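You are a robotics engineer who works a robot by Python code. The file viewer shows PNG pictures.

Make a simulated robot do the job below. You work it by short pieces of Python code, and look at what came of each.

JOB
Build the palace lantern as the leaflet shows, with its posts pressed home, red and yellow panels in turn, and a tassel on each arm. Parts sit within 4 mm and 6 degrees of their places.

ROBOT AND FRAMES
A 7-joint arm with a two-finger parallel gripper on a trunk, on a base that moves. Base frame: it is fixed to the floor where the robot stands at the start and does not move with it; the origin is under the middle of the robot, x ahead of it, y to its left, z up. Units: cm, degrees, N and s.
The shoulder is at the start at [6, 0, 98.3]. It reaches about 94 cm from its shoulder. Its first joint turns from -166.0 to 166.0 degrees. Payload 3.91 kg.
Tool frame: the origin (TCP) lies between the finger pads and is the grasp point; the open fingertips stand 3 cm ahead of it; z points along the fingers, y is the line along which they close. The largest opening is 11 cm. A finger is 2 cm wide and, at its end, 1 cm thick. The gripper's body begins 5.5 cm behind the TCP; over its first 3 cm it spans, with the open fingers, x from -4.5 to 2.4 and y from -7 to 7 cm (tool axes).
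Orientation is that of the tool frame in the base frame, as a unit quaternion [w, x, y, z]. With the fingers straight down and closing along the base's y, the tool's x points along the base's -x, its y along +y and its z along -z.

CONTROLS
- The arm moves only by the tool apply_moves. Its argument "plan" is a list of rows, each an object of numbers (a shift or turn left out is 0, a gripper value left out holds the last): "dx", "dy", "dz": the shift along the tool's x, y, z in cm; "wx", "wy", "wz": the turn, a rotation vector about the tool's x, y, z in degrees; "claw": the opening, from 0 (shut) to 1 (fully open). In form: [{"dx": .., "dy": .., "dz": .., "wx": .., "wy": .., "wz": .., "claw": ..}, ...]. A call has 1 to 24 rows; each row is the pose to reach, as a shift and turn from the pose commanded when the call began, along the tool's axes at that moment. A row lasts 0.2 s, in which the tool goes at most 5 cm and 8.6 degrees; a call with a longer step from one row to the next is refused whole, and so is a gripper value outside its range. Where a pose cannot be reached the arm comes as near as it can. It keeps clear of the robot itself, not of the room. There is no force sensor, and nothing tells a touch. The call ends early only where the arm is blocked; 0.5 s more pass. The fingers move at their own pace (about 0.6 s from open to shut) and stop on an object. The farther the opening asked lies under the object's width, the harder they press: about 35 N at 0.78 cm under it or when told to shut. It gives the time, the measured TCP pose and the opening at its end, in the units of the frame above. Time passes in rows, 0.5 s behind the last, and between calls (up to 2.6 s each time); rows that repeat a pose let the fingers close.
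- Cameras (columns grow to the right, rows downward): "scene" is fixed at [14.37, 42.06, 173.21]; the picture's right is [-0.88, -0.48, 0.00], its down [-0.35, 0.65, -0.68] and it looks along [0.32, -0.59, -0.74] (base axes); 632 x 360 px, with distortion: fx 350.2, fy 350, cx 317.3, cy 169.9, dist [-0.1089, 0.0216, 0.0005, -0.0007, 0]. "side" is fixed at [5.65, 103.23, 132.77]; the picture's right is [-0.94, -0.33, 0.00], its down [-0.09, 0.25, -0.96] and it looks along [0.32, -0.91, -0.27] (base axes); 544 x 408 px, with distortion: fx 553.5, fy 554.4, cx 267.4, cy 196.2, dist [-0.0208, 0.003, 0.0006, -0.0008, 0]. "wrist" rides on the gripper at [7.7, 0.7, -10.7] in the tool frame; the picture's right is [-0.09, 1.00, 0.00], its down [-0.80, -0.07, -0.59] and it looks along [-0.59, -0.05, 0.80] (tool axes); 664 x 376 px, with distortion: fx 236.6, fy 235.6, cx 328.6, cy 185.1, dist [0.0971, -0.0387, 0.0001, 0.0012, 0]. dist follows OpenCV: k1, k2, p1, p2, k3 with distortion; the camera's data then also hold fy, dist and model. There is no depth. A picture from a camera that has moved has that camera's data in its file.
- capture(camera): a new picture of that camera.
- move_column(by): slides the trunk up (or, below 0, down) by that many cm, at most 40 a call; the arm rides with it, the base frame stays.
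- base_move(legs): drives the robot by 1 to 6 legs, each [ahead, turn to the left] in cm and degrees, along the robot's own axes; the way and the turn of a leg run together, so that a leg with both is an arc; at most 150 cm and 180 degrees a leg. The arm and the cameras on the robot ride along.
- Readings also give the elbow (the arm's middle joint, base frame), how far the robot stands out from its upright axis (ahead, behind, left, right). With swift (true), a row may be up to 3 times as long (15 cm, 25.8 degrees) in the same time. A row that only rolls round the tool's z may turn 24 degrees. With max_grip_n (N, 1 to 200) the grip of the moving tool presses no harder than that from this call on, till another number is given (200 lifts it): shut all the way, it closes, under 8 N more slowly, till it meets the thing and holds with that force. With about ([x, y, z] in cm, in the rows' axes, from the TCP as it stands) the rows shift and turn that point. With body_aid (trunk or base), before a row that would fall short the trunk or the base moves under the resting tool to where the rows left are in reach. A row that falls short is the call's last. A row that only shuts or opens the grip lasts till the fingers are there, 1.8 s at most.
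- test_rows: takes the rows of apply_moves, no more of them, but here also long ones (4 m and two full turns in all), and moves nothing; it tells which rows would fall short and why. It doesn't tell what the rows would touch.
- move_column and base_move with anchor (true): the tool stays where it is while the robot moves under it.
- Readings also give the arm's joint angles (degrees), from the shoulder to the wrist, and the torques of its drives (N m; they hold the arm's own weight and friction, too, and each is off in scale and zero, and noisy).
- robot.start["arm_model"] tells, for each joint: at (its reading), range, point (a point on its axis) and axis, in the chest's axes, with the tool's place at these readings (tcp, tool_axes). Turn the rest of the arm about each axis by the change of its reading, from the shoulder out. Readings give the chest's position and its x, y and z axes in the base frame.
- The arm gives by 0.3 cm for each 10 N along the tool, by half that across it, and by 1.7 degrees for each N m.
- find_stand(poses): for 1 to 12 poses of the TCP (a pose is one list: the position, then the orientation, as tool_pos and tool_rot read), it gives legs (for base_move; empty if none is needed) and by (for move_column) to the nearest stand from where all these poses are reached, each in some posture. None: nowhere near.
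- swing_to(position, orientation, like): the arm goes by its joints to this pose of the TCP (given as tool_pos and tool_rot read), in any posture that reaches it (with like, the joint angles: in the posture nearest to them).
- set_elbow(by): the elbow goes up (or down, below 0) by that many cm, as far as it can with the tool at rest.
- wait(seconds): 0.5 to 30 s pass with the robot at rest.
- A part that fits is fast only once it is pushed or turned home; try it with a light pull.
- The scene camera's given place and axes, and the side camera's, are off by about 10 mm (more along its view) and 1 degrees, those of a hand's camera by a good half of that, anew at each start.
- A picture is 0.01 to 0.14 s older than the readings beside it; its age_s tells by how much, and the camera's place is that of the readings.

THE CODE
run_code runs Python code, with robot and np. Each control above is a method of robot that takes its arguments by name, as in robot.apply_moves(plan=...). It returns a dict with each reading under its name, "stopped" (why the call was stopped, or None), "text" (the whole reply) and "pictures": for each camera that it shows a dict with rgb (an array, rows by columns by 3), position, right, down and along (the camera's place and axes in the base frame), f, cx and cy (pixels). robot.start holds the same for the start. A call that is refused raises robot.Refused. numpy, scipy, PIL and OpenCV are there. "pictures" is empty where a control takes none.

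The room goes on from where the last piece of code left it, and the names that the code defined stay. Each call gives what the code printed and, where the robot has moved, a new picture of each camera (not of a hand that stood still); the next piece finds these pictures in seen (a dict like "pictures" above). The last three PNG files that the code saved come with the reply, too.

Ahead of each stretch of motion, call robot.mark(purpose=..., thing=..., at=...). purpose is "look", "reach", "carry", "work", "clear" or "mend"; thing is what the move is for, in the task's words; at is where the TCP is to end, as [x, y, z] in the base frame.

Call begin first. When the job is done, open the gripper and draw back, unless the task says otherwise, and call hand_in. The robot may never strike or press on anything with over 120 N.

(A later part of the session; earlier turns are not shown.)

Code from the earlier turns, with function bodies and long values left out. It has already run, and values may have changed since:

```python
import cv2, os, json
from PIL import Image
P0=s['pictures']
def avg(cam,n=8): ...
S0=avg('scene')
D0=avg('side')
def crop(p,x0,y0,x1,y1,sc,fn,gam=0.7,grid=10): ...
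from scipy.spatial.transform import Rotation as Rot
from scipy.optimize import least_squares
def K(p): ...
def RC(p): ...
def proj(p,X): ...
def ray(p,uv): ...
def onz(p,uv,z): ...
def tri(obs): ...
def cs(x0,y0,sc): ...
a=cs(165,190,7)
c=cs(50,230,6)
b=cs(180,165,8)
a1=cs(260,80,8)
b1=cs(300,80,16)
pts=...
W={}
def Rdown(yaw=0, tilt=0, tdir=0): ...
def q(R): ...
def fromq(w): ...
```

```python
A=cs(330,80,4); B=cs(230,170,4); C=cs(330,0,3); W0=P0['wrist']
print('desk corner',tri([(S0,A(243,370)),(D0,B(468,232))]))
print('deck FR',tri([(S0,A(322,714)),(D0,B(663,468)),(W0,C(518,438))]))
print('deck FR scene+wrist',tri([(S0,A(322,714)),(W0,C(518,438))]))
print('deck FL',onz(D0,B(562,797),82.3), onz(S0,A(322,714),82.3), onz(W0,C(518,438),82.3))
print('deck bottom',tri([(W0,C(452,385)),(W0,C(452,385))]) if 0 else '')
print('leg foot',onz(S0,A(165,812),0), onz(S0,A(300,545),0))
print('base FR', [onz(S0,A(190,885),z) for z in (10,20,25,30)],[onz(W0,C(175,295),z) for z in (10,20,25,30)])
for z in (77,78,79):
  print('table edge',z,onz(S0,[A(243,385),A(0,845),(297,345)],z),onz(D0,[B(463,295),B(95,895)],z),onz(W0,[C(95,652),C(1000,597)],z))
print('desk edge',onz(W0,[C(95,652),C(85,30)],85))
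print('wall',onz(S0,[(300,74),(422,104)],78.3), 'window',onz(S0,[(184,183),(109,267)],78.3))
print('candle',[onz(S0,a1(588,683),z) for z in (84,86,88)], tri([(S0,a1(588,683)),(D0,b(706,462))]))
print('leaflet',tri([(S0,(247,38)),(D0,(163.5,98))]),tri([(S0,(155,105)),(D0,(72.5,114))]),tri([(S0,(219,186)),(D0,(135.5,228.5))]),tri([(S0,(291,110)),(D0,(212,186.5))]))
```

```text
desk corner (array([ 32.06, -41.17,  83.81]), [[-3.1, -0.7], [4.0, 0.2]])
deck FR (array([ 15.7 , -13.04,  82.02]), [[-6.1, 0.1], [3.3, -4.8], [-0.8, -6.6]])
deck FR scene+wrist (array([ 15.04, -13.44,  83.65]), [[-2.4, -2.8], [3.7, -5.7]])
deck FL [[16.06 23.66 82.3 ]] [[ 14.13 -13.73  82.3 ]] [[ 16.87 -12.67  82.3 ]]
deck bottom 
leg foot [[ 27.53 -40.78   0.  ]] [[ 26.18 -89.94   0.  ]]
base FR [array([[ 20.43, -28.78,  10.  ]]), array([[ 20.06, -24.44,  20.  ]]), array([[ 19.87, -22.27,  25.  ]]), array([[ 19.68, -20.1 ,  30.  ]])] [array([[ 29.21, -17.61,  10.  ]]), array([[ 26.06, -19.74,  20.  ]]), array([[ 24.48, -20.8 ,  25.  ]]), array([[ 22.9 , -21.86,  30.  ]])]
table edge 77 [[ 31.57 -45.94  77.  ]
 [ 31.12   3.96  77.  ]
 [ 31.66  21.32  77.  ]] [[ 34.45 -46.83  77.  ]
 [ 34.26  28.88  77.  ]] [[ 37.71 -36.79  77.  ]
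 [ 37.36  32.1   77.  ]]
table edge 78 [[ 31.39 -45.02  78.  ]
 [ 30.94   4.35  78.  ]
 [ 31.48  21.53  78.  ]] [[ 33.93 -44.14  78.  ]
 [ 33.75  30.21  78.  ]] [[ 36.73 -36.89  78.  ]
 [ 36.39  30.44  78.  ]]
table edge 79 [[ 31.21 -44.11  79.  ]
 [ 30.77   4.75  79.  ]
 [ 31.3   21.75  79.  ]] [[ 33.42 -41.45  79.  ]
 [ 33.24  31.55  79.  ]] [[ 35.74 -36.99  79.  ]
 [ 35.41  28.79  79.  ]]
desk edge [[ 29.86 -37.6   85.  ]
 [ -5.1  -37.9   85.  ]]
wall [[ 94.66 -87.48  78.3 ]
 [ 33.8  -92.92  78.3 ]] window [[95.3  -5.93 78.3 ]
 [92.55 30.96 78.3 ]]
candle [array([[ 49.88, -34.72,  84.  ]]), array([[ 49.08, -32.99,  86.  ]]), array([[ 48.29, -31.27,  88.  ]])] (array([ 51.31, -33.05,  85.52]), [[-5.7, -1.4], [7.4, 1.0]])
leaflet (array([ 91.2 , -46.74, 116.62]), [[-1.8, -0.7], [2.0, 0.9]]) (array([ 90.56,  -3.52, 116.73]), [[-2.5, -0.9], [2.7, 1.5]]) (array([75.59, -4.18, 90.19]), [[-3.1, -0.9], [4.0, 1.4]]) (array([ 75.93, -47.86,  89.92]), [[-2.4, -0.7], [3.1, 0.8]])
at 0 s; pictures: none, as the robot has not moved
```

```python
for nm,uv in dict(blk=(450,303),b1a=(548,448),b1b=(510,545),b2a=(600,442),b2b=(542,578),L1a=(680,440),L1b=(900,572),L2a=(770,432),L2b=(995,555)).items():
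    print(nm,[onz(W0,C(*uv),z)[0] for z in (0,15,30,50,70)])
crop(W0,440,60,664,230,6,'a.png',gam=0.5,grid=20)
crop(S0,280,230,440,360,7,'b.png',gam=0.45,grid=20)
AM=robot.start['arm_model']
def fk(qd,chest=np.array([0,0,98.3]),Rc=np.eye(3),all=False):
    R=np.eye(3); t=np.zeros(3); pts=[]
    for i in range(7):
        ax=np.array(AM['axis'][i]); ax/=np.linalg.norm(ax); p=np.array(AM['point'][i])
        pts.append(R@p+t)
        Ri=Rot.from_rotvec(ax*np.radians(qd[i]-AM['at'][i])).as_matrix()
        t=t+R@(p-Ri@p); R=R@Ri
    P=chest+Rc@(R@np.array(AM['tcp'])+t); Rt=Rc@R@np.array(AM['tool_axes']).T
    if all: return P,Rt,chest+np.array(pts)@Rc.T
    return P,Rt
RNG=np.array(AM['range'])
def ik(P,R,q0,chest):
    Rm=R.as_matrix()
    def f(x):
        p,r=fk(x,np.array(chest,float)); return np.r_[p-P,Rot.from_matrix(r@Rm.T).as_rotvec()*57.3*0.5,0.002*(x-q0),0.005*x[2]]
    s=least_squares(f,np.clip(q0,RNG[:,0]+.1,RNG[:,1]-.1),bounds=(RNG[:,0],RNG[:,1]))
    return s.x,np.linalg.norm(s.fun[:6])
q0=np.array([50,50,0,60,0,60,0.])
for ch in ([14.2,-5.5,108.3],[14.2,-5.5,104]):
  for tilt in (20,25,30):
    R=Rdown(-55,tilt,-55); P=np.array([67,-71.5,80.5])-2.5*R.as_matrix()[:,2]
    x,e=ik(P,R,q0,ch); print(ch,tilt,x,round(e,2),fk(x,np.array(ch),all=True)[2][[3,5]].ravel())
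```

```text
blk [array([38.46, 28.58, -0.  ]), array([32.98, 19.95, 15.  ]), array([27.5 , 11.32, 30.  ]), array([20.19, -0.19, 50.  ]), array([ 12.88, -11.69,  70.  ])]
b1a [array([67.44, 53.4 , -0.  ]), array([58.38, 41.71, 15.  ]), array([49.32, 30.01, 30.  ]), array([37.24, 14.42, 50.  ]), array([25.16, -1.18, 70.  ])]
b1b [array([89.53, 54.01,  0.  ]), array([77.74, 42.24, 15.  ]), array([65.95, 30.47, 30.  ]), array([50.23, 14.77, 50.  ]), array([34.51, -0.92, 70.  ])]
b2a [array([67.07, 61.9 ,  0.  ]), array([58.05, 49.15, 15.  ]), array([49.04, 36.41, 30.  ]), array([37.02, 19.42, 50.  ]), array([25.  ,  2.42, 70.  ])]
b2b [array([98.84, 63.01, -0.  ]), array([85.9 , 50.12, 15.  ]), array([72.96, 37.24, 30.  ]), array([55.71, 20.07, 50.  ]), array([38.46,  2.89, 70.  ])]
L1a [array([68.01, 75.42, -0.  ]), array([58.88, 61.  , 15.  ]), array([49.74, 46.59, 30.  ]), array([37.57, 27.37, 50.  ]), array([25.4 ,  8.15, 70.  ])]
L1b [array([103.27, 132.49,   0.  ]), array([ 89.79, 111.03,  15.  ]), array([76.3 , 89.57, 30.  ]), array([58.32, 60.95, 50.  ]), array([40.34, 32.33, 70.  ])]
L2a [array([67.81, 90.06,  0.  ]), array([58.71, 73.84, 15.  ]), array([49.6 , 57.62, 30.  ]), array([37.46, 35.99, 50.  ]), array([25.31, 14.36, 70.  ])]
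L2b [array([100.52, 150.3 ,   0.  ]), array([ 87.37, 126.64,  15.  ]), array([ 74.22, 102.98,  30.  ]), array([56.7 , 71.43, 50.  ]), array([39.17, 39.88, 70.  ])]
[14.2, -5.5, 108.3] 20 [54.6  86.31 -0.11 17.83 -0.04 55.86  0.43] 0.01 [ 42.3  -36.61 106.99  62.48 -65.04 102.11]
[14.2, -5.5, 108.3] 25 [54.54 77.5  -0.22 37.76  0.03 39.75  0.44] 0.0 [ 42.19 -36.39 112.85  61.42 -63.53 101.34]
[14.2, -5.5, 108.3] 30 [54.48 73.69 -0.28 47.6   0.04 28.72  0.48] 0.0 [ 41.99 -36.06 115.36  60.4  -62.07 100.41]
[14.2, -5.5, 104] 20 [54.59 80.58 -0.13 22.77 -0.02 56.66  0.42] 0.0 [ 42.27 -36.56 106.51  62.48 -65.04 102.11]
[14.2, -5.5, 104] 25 [54.53 73.12 -0.22 39.71  0.03 42.18  0.43] 0.0 [ 41.92 -36.02 111.44  61.42 -63.53 101.34]
[14.2, -5.5, 104] 30 [54.48 69.33 -0.29 49.36  0.04 31.32  0.46] 0.0 [ 41.62 -35.53 113.9   60.4  -62.07 100.41]
at 0 s; pictures: a.png, b.png
```

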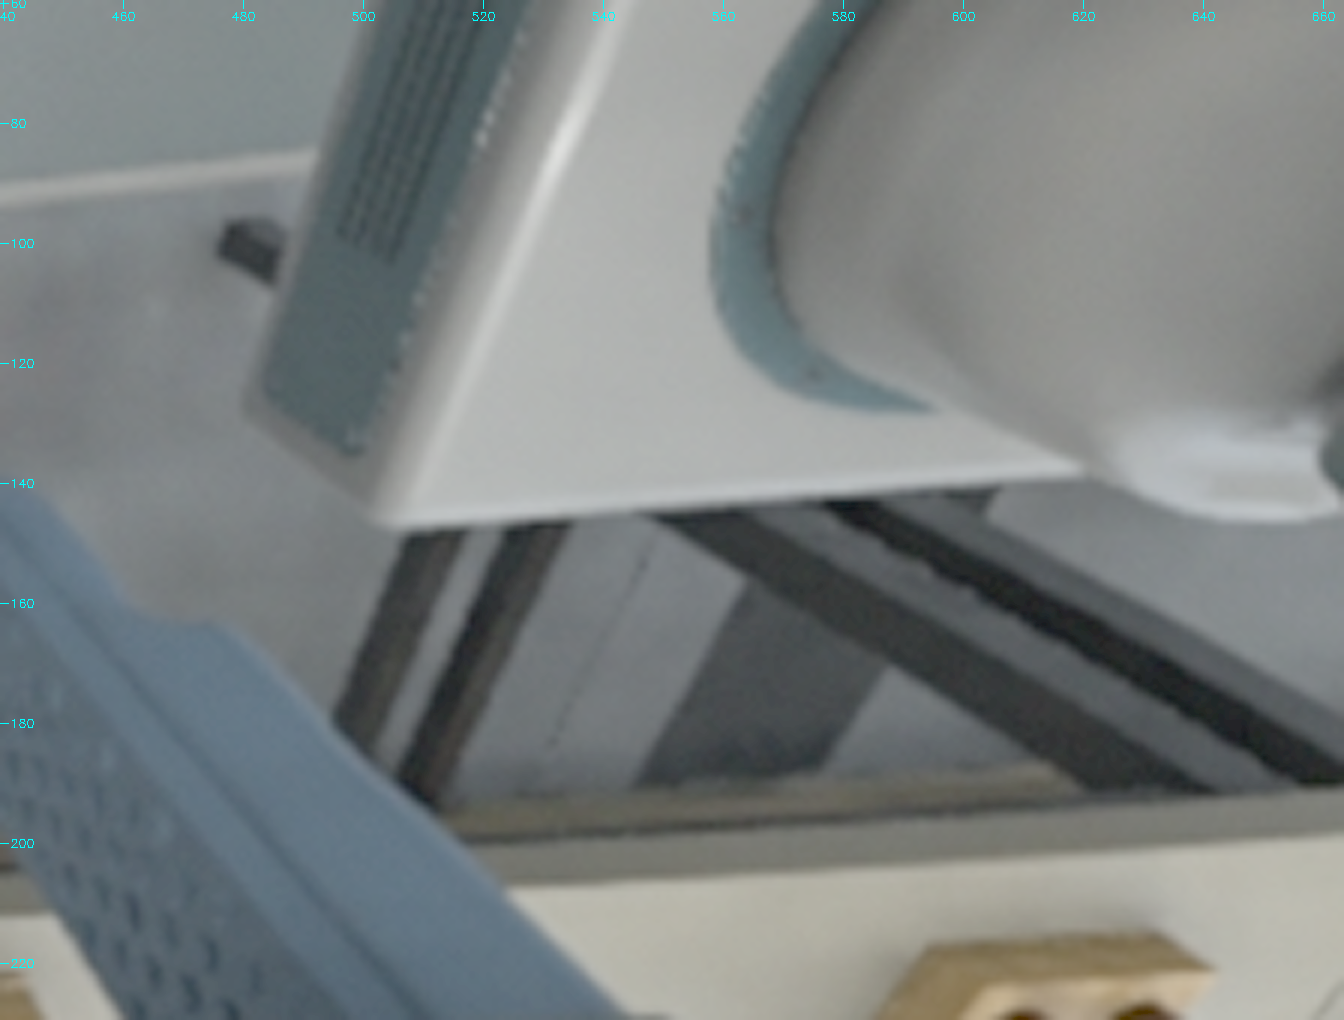

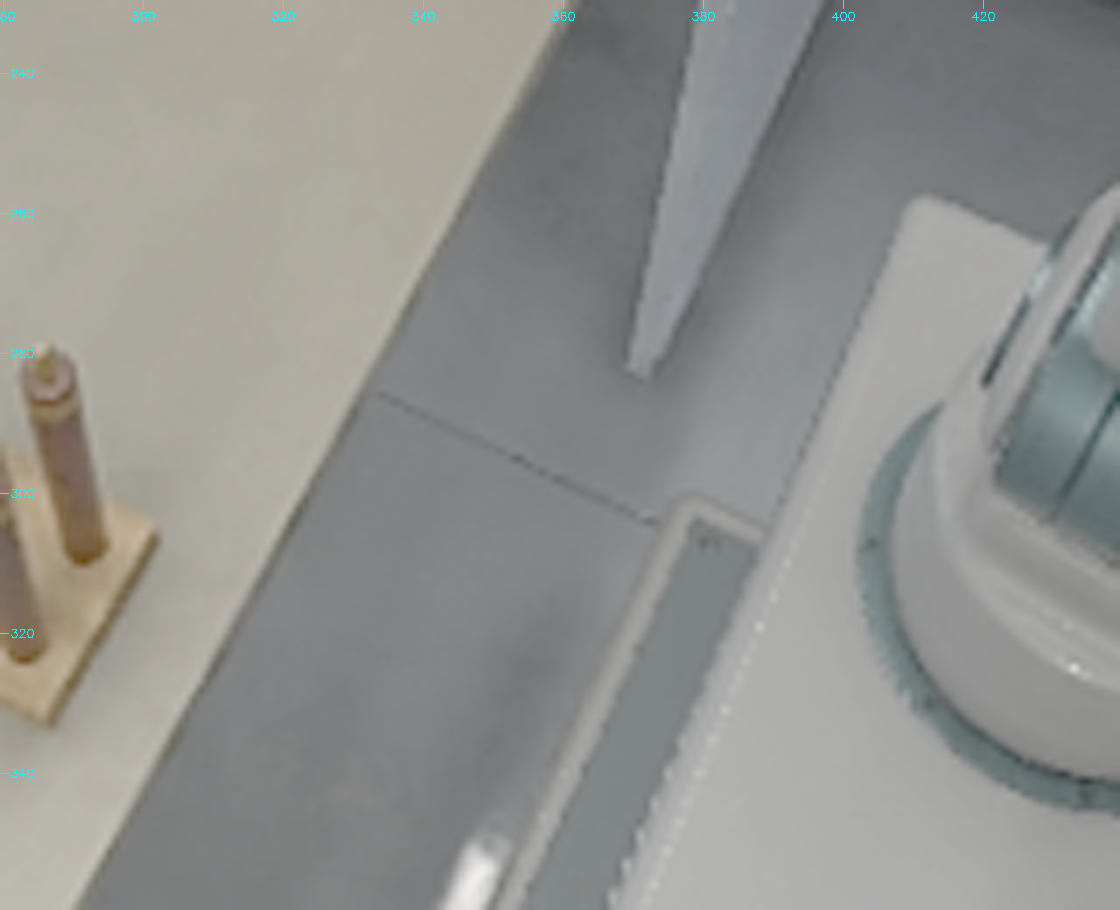

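```python
LOG=[]
def show(r):
    print({k:r.get(k) for k in ('stopped','time_s','tool_pos','tool_rot','opening','joint angles','elbow','robot x, y, heading','chest position')})
robot.mark(purpose='reach',thing='lantern base',at=[15.8,-47.3,118.6])
r=robot.base_move(legs=[[0,-42],[15.4,42]]); show(r)
if not r['stopped']:
    r=robot.move_column(by=8); show(r)
print(r['text'])
```

```text
{'stopped': None, 'time_s': 4.5, 'tool_pos': [16.06, -47.39, 110.73], 'tool_rot': [0.0, -0.003, 1.0, 0.0], 'opening': 11.02, 'joint angles': [98.2, 5.2, 2.5, 98.5, -0.3, 76.3, -95.6], 'elbow': [19.37, -12.4, 135.86], 'robot x, y, heading': [13.9, -5.67, 0.1], 'chest position': [14.07, -5.31, 98.34]}
{'stopped': None, 'time_s': 6.0, 'tool_pos': [15.96, -47.28, 118.53], 'tool_rot': [0.0, -0.003, 1.0, 0.001], 'opening': 11.02, 'joint angles': [98.1, 5.3, 2.4, 98.5, -0.3, 76.2, -95.6], 'elbow': [19.36, -12.63, 143.76], 'robot x, y, heading': [13.9, -5.67, 0.1], 'chest position': [14.02, -5.46, 106.16]}
time_s: 6.0
tool_pos: [15.96, -47.28, 118.53]
tool_rot: [0.0, -0.003, 1.0, 0.001]
opening: 11.02
joint angles: [98.1, 5.3, 2.4, 98.5, -0.3, 76.2, -95.6]
joint torques: [-0.1, -14.15, 0.42, -7.87, 0.05, 0.08, -0.02]
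elbow: [19.36, -12.63, 143.76]
trunk travel left (down, up): [-50.8, 10.2]
robot x, y, heading: [13.9, -5.67, 0.1]
stands out: [25.0, 25.1, 25.8, 48.9]
chest position: [14.02, -5.46, 106.16]
chest axes: [[1.0, 0.0052, 0.0], [-0.0052, 1.0, 0.0], [0.0, 0.0, 1.0]]
at 6 s; pictures: scene, wrist, side
```

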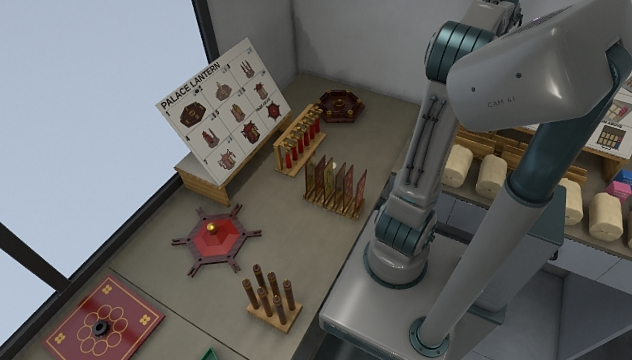

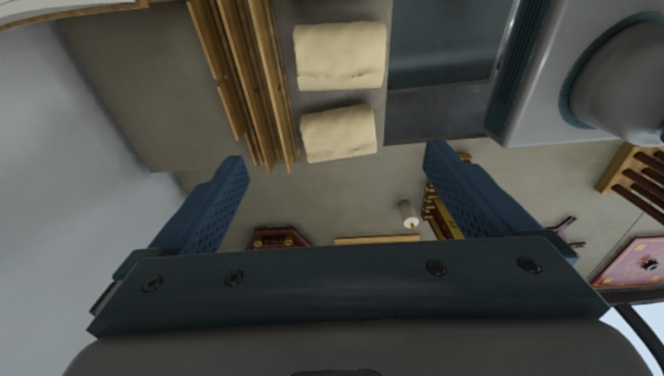

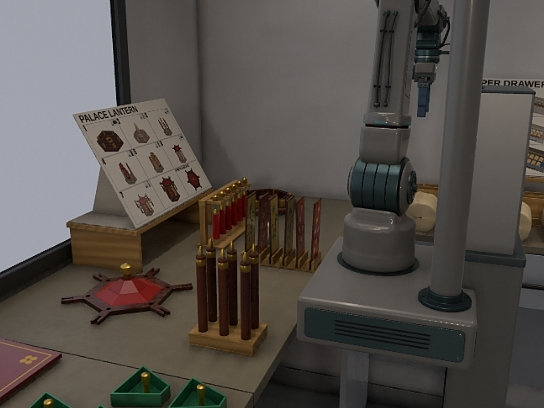

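```python
from scipy.spatial.transform import Slerp
from scipy.interpolate import CubicSpline, PchipInterpolator
CMD={'P':np.array([16.0,-47.33,118.6]),'R':Rot.from_euler('z',0.2,degrees=True)*Rdown(),'c':1.0}
LAST={'r':r}
def mkrows(wps,v=4.2,w=7.5,ease=True,start=None,vend=None):
    """wps: list of (P,R,open_cm or None). smooth monotone path through them"""
    st=start or CMD
    Ps=[st['P']]+[np.array(x[0],float) for x in wps]; Rs=[st['R']]; cs_=[st['c']]
    for x in wps:
        Rs.append(x[1] if x[1] is not None else Rs[-1]); cs_.append(x[2]/11. if len(x)>2 and x[2] is not None else cs_[-1])
    vs=[x[3] if len(x)>3 else v for x in wps]
    d=[max(np.linalg.norm(Ps[i+1]-Ps[i])/vs[i],np.degrees((Rs[i+1]*Rs[i].inv()).magnitude())/w,1e-3) for i in range(len(wps))]
    s=np.r_[0,np.cumsum(d)]
    fp=PchipInterpolator(s,np.array(Ps)) if len(wps)>1 else (lambda t:Ps[0]+np.outer(np.atleast_1d(t)/s[1],Ps[1]-Ps[0]))
    fr=Slerp(s,Rot.concatenate(Rs))
    n=max(1,int(np.ceil(s[-1]+(1 if ease and s[-1]>1.5 else 0))))
    while True:
        if ease and n>=3:
            wt=np.ones(n); wt[0]=0.55; wt[-1]=0.45
        else: wt=np.ones(n)
        t=np.clip(np.cumsum(wt)/wt.sum()*s[-1],0,s[-1])
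        PP=np.array(fp(t)); RR=fr(t); cc=np.interp(t,s,cs_)
        dP=np.linalg.norm(np.diff(np.vstack([Ps[0],PP]),axis=0),axis=1)
        Ra=Rot.concatenate([Rs[0],RR]); dR=np.degrees((Ra[1:]*Ra[:-1].inv()).magnitude())
        if dP.max()<4.9 and dR.max()<8.4: break
        n+=1
    return [(PP[i],RR[i],float(cc[i])) for i in range(n)]
def torows(ps,st=None):
    st=st or CMD; rows=[]
    for P,R,c in ps:
        d=st['R'].inv().apply(P-st['P']); wv=np.degrees((st['R'].inv()*R).as_rotvec())
        rows.append(dict(dx=float(d[0]),dy=float(d[1]),dz=float(d[2]),wx=float(wv[0]),wy=float(wv[1]),wz=float(wv[2]),claw=float(np.clip(c,0,1))))
    return rows
def run(ps,quiet=False,**kw):
    for i in range(0,len(ps),24):
        ch=ps[i:i+24]
        r=robot.apply_moves(plan=torows(ch),**kw); LAST['r']=r
        CMD['P'],CMD['R'],CMD['c']=np.array(ch[-1][0]),ch[-1][1],ch[-1][2]
        e=np.array(r['tool_pos'])-CMD['P']; er=np.degrees((fromq(r['tool_rot'])*CMD['R'].inv()).as_rotvec())
        LOG.append(dict(P=CMD['P'].copy(),R=CMD['R'],r={k:v for k,v in r.items() if k!='pictures'}))
        if not quiet: print('t',r['time_s'],'rows',len(ch),'cmd',CMD['P'],'err',e,'rot err',er,'open',r['opening'],'q',r['joint angles'],'chest z',r['chest position'][2],'stopped',r['stopped'])
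        if r['stopped']: print(r['text']); raise RuntimeError('stopped')
    return r
def go(wps,v=4.2,w=7.5,ease=True,**kw): return run(mkrows(wps,v,w,ease),**kw)
def test(wps,v=4.2,w=7.5):
    ps=mkrows(wps,v,w); print(len(ps),'rows:',robot.test_rows(plan=torows(ps[:24]))['text'])
VIEW={}
def snap(name,n=6,fixed=False):
    p=avg('wrist',n); r=LAST['r']
    p['tp']=np.array(r['tool_pos']); p['tq']=fromq(r['tool_rot']); p['cP']=CMD['P'].copy(); p['cR']=CMD['R']; p['open']=r['opening']; p['q']=r['joint angles']; p['chest']=r['chest position']
    VIEW[name]=p
    if fixed:
        VIEW[name+'_s']=avg('scene',n); VIEW[name+'_d']=avg('side',n)
    return p
snap('v0',fixed=True)
wp=[([44,-46,110],Rdown(-20,3,-40),11)]
test(wp+[([58,-60,100],Rdown(-55,10,-55),11),([66.4,-70.7,83],Rdown(-55,25,-55),7)])
robot.mark(purpose='reach',thing='lantern base',at=[66.4,-70.7,83])
go(wp); p=snap('v1',fixed=True)
crop(p,0,0,664,376,2,'a.png',gam=0.7,grid=20)
```

```text
19 rows: every row is in reach
t 8.2 rows 8 cmd [ 44. -46. 110.] err [0.11 0.   0.06] rot err [ 0.27  0.15 -0.05] open 11.02 q [73.3, 14.8, 15.7, 101.2, -3.4, 62.0, -36.4] chest z 106.18 stopped None
at 8 s; pictures: scene, wrist, side, a.png
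```

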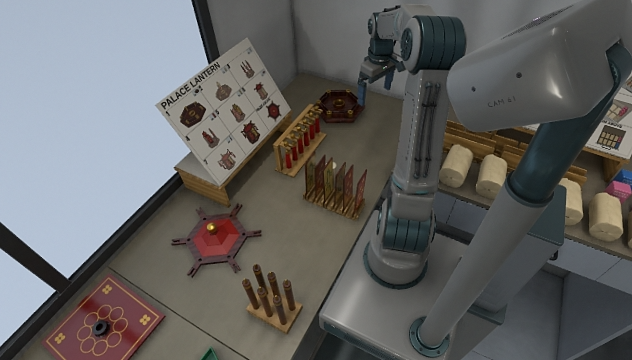

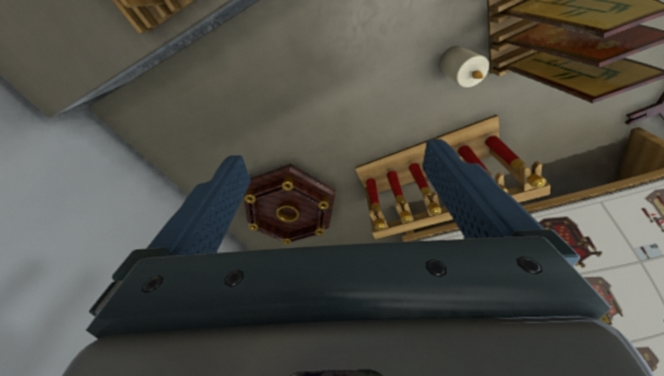

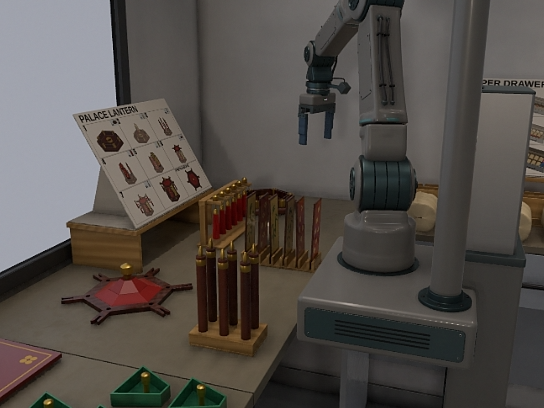

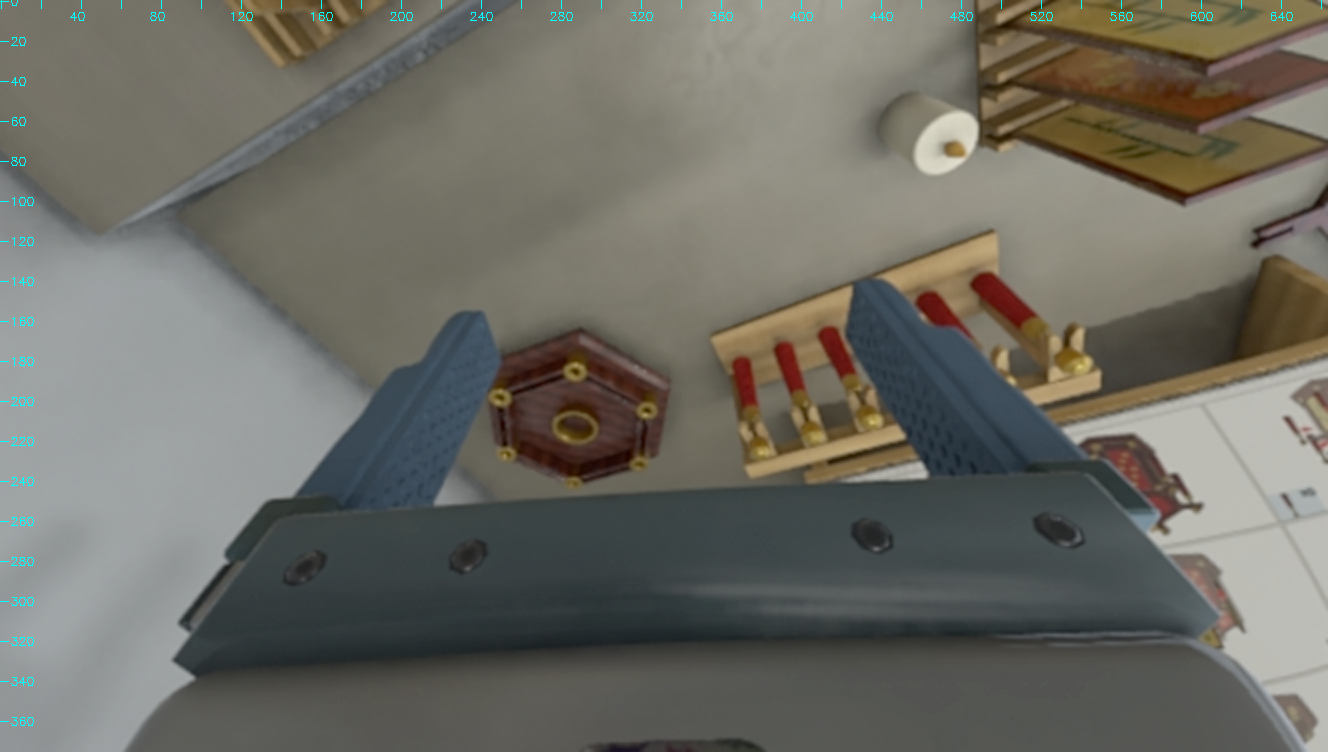

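```python
p=VIEW['v1']
crop(p,235,155,345,250,10,'a.png',gam=0.6)
crop(VIEW['v1_d'],280,40,370,160,9,'b.png',gam=0.6)
crop(VIEW['v1_s'],345,0,425,120,9,'c.png',gam=0.6)
print({k:v for k,v in p.items() if k in('position','right','down','along')})
```

```text
{'position': array([ 36.58, -42.33, 120.3 ]), 'right': array([ 0.42,  0.91, -0.01]), 'down': array([ 0.7 , -0.32,  0.63]), 'along': array([ 0.57, -0.27, -0.77])}
at 8 s; pictures: a.png, b.png, c.png
```

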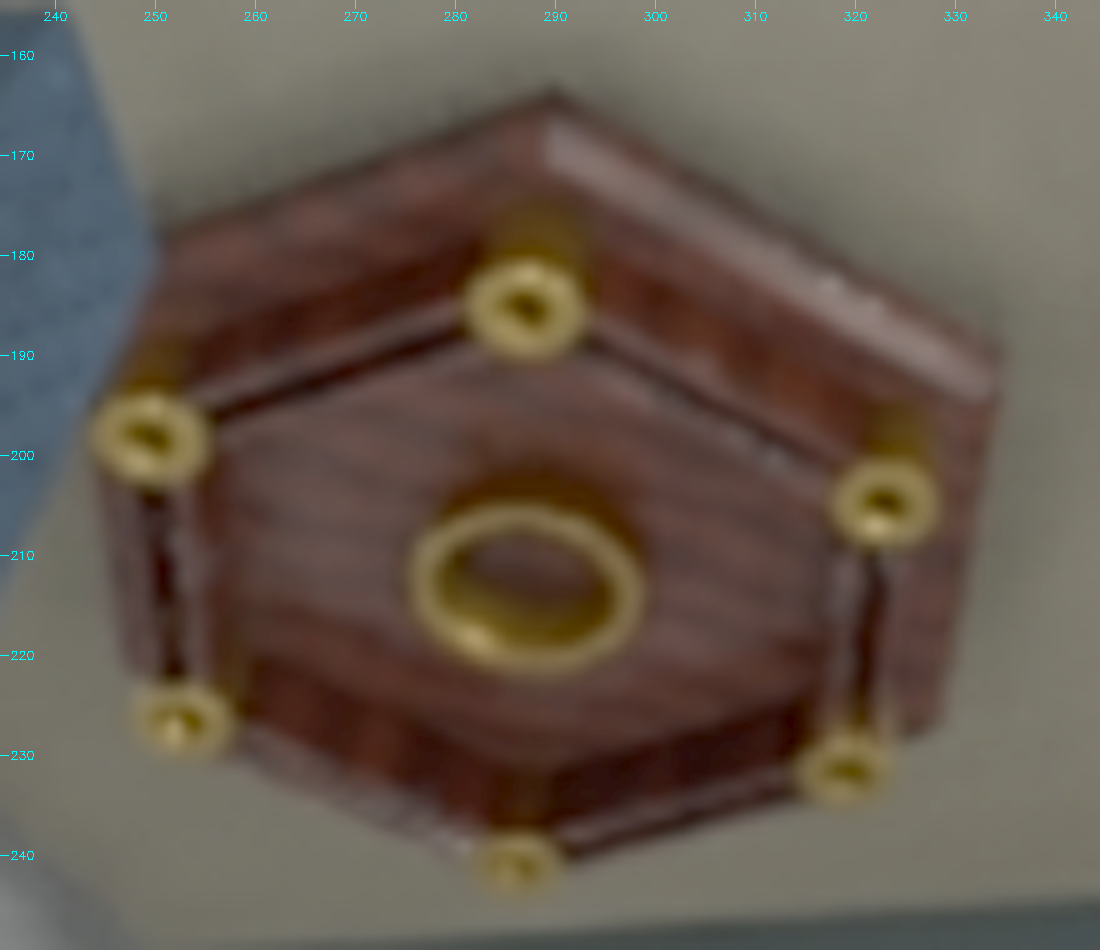

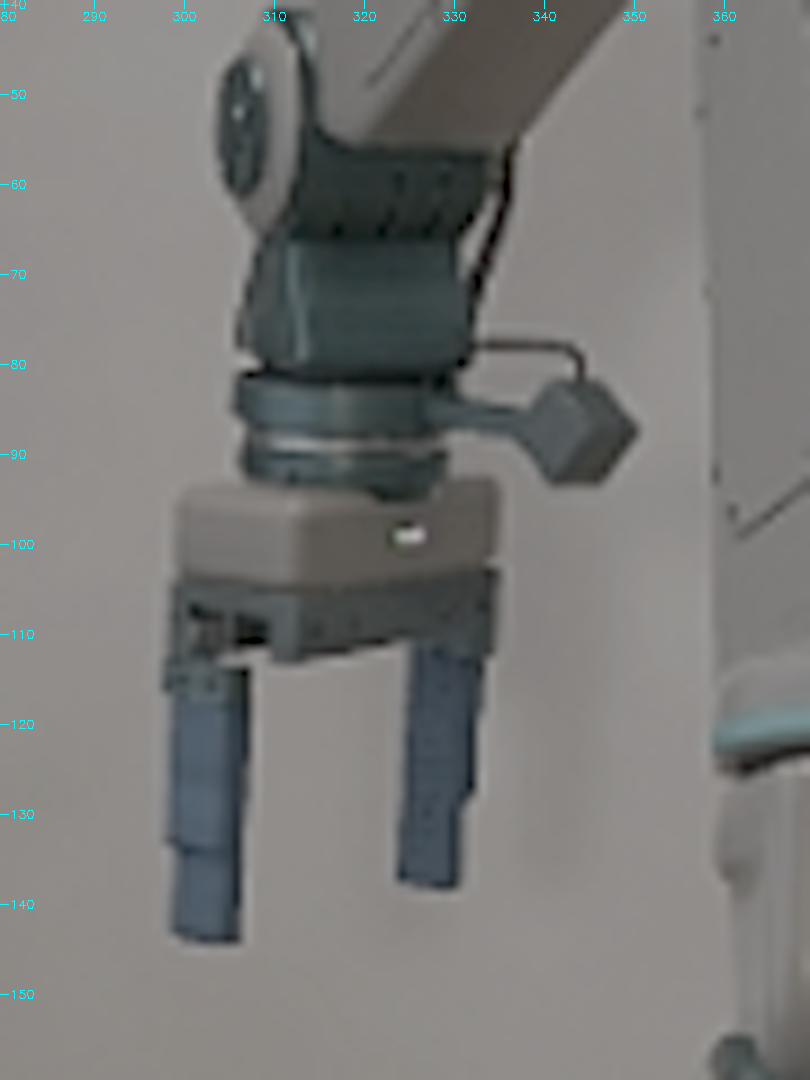

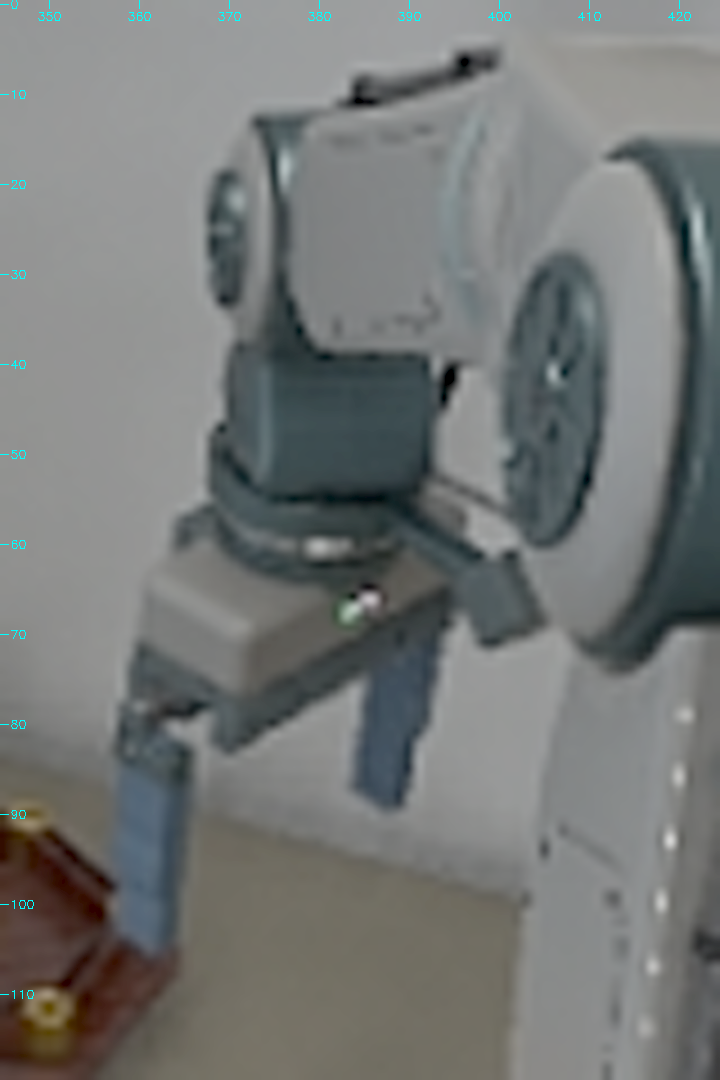

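```python
e=cs(235,155,10)
s1=[e(526,307),e(883,502),e(845,770),e(519,866),e(180,720),e(150,437)]
b1=cs(300,80,16)
s0=[b1(806,511),b1(466,520),b1(297,350),b1(455,180),b1(771,168),b1(950,333)]
for u,v in zip(s1,s0): print(tri([(p,u),(S0,v)]))
for z in (82,83): 
    X=onz(p,s1,z); print(z,X.mean(0),np.linalg.norm(X-X.mean(0),axis=1),np.degrees(np.arctan2(*(X-X.mean(0))[:,1::-1].T)))
go([([59,-60.5,99],Rdown(-54,12,-54),11)]); p=snap('v2',fixed=True)
crop(p,180,20,480,250,4,'a.png',gam=0.6,grid=20)
```

```text
(array([ 55.6 , -59.27,  89.37]), [[-0.6, -4.3], [-1.1, -1.5]])
(array([ 63.16, -56.28,  88.3 ]), [[-0.1, -3.5], [-0.7, -1.5]])
(array([ 69.91, -60.34,  88.3 ]), [[0.3, -2.5], [-0.4, -1.2]])
(array([ 68.93, -67.3 ,  89.38]), [[0.4, -1.6], [-0.2, -0.8]])
(array([ 61.03, -69.5 ,  90.95]), [[0.3, -1.3], [-0.2, -0.6]])
(array([ 54.52, -65.41,  91.03]), [[-0.3, -3.6], [-0.8, -1.3]])
82 [ 69.14 -68.76  82.  ] [9.39 9.29 9.26 9.43 9.37 9.28] [ 148.01   88.52   28.33  -31.49  -91.68 -152.  ]
83 [ 68.29 -68.07  83.  ] [9.14 9.04 9.02 9.18 9.13 9.04] [ 148.01   88.52   28.33  -31.49  -91.68 -152.  ]
t 10.1 rows 7 cmd [ 59.  -60.5  99. ] err [0.02 0.15 0.01] rot err [ 0.09 -0.15  0.22] open 11.02 q [58.2, 45.5, 5.6, 69.2, -4.7, 53.5, 1.9] chest z 106.18 stopped None
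at 10 s; pictures: scene, wrist, side, a.png
```

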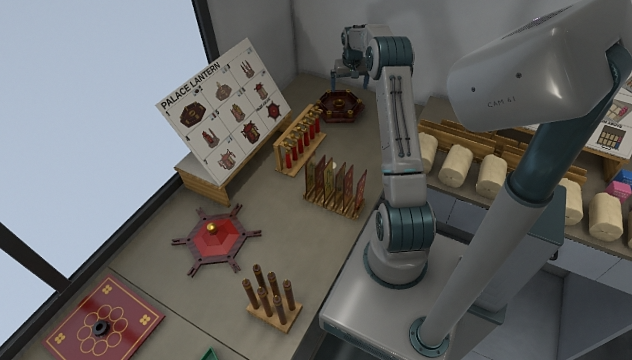

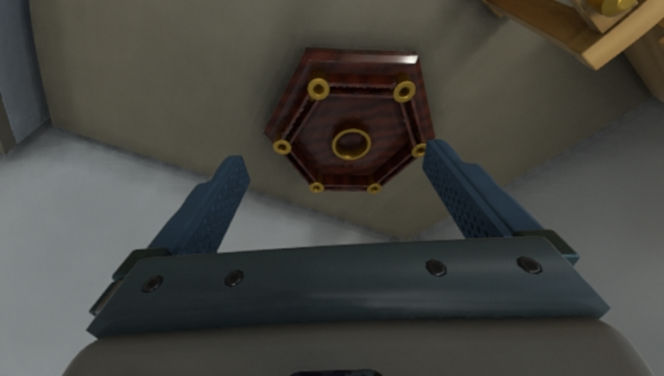

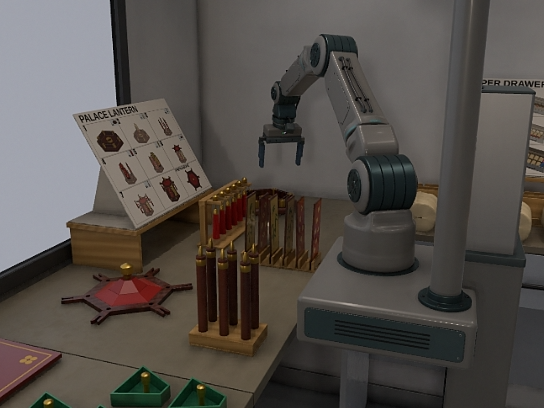

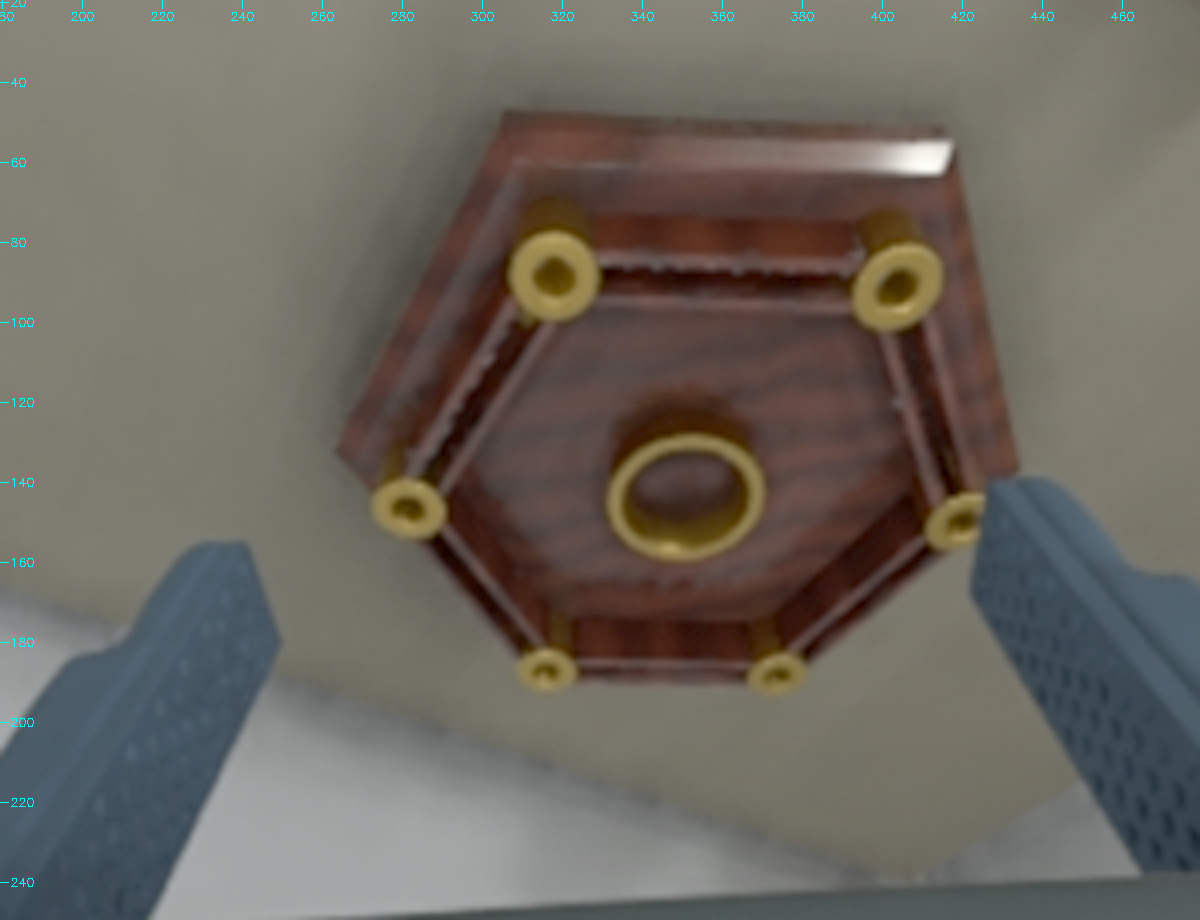

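```python
# nominal hand-eye
Hs=[];ts=[]
for k in ('v0','v1','v2'):
    p=VIEW[k]; Hs.append(p['tq'].inv()*Rot.from_matrix(RC(p).T)); ts.append(p['tq'].inv().apply(p['position']-p['tp']))
    print(ts[-1],Hs[-1].as_rotvec()*57.3)
HR=Rot.concatenate(Hs).mean(); Ht=np.mean(ts,0)
tc=dict(VIEW['v2']); tc['position']=Ht; tc['right'],tc['down'],tc['along']=HR.as_matrix().T
print(proj(tc,[[1,-5.5,3],[-1,-5.5,3],[1,5.5,3],[-1,5.5,3],[1,-6.5,3],[1,6.5,3]]))
c1=crop(VIEW['v2'],190,140,270,220,8,'a.png',gam=0.7); c2=crop(VIEW['v2'],405,125,485,205,8,'a.png',gam=0.7)
Image.fromarray(np.hstack([c1,c2])).save('a.png')
crop(VIEW['v2_d'],245,110,325,190,12,'b.png',gam=0.6)
crop(VIEW['v1'],350,0,664,250,4,'c.png',gam=0.7,grid=20)
```

```text
[  7.63   0.6  -10.83] [-27.51 -30.09  91.47]
[  7.86   0.72 -10.62] [-27.73 -30.17  91.41]
[  7.69   0.65 -10.8 ] [-27.56 -30.3   91.58]
[[242.3  148.47]
 [251.32 174.24]
 [416.96 134.33]
 [412.71 162.23]
 [226.73 149.55]
 [434.07 132.76]]
at 10 s; pictures: a.png, b.png, c.png
```

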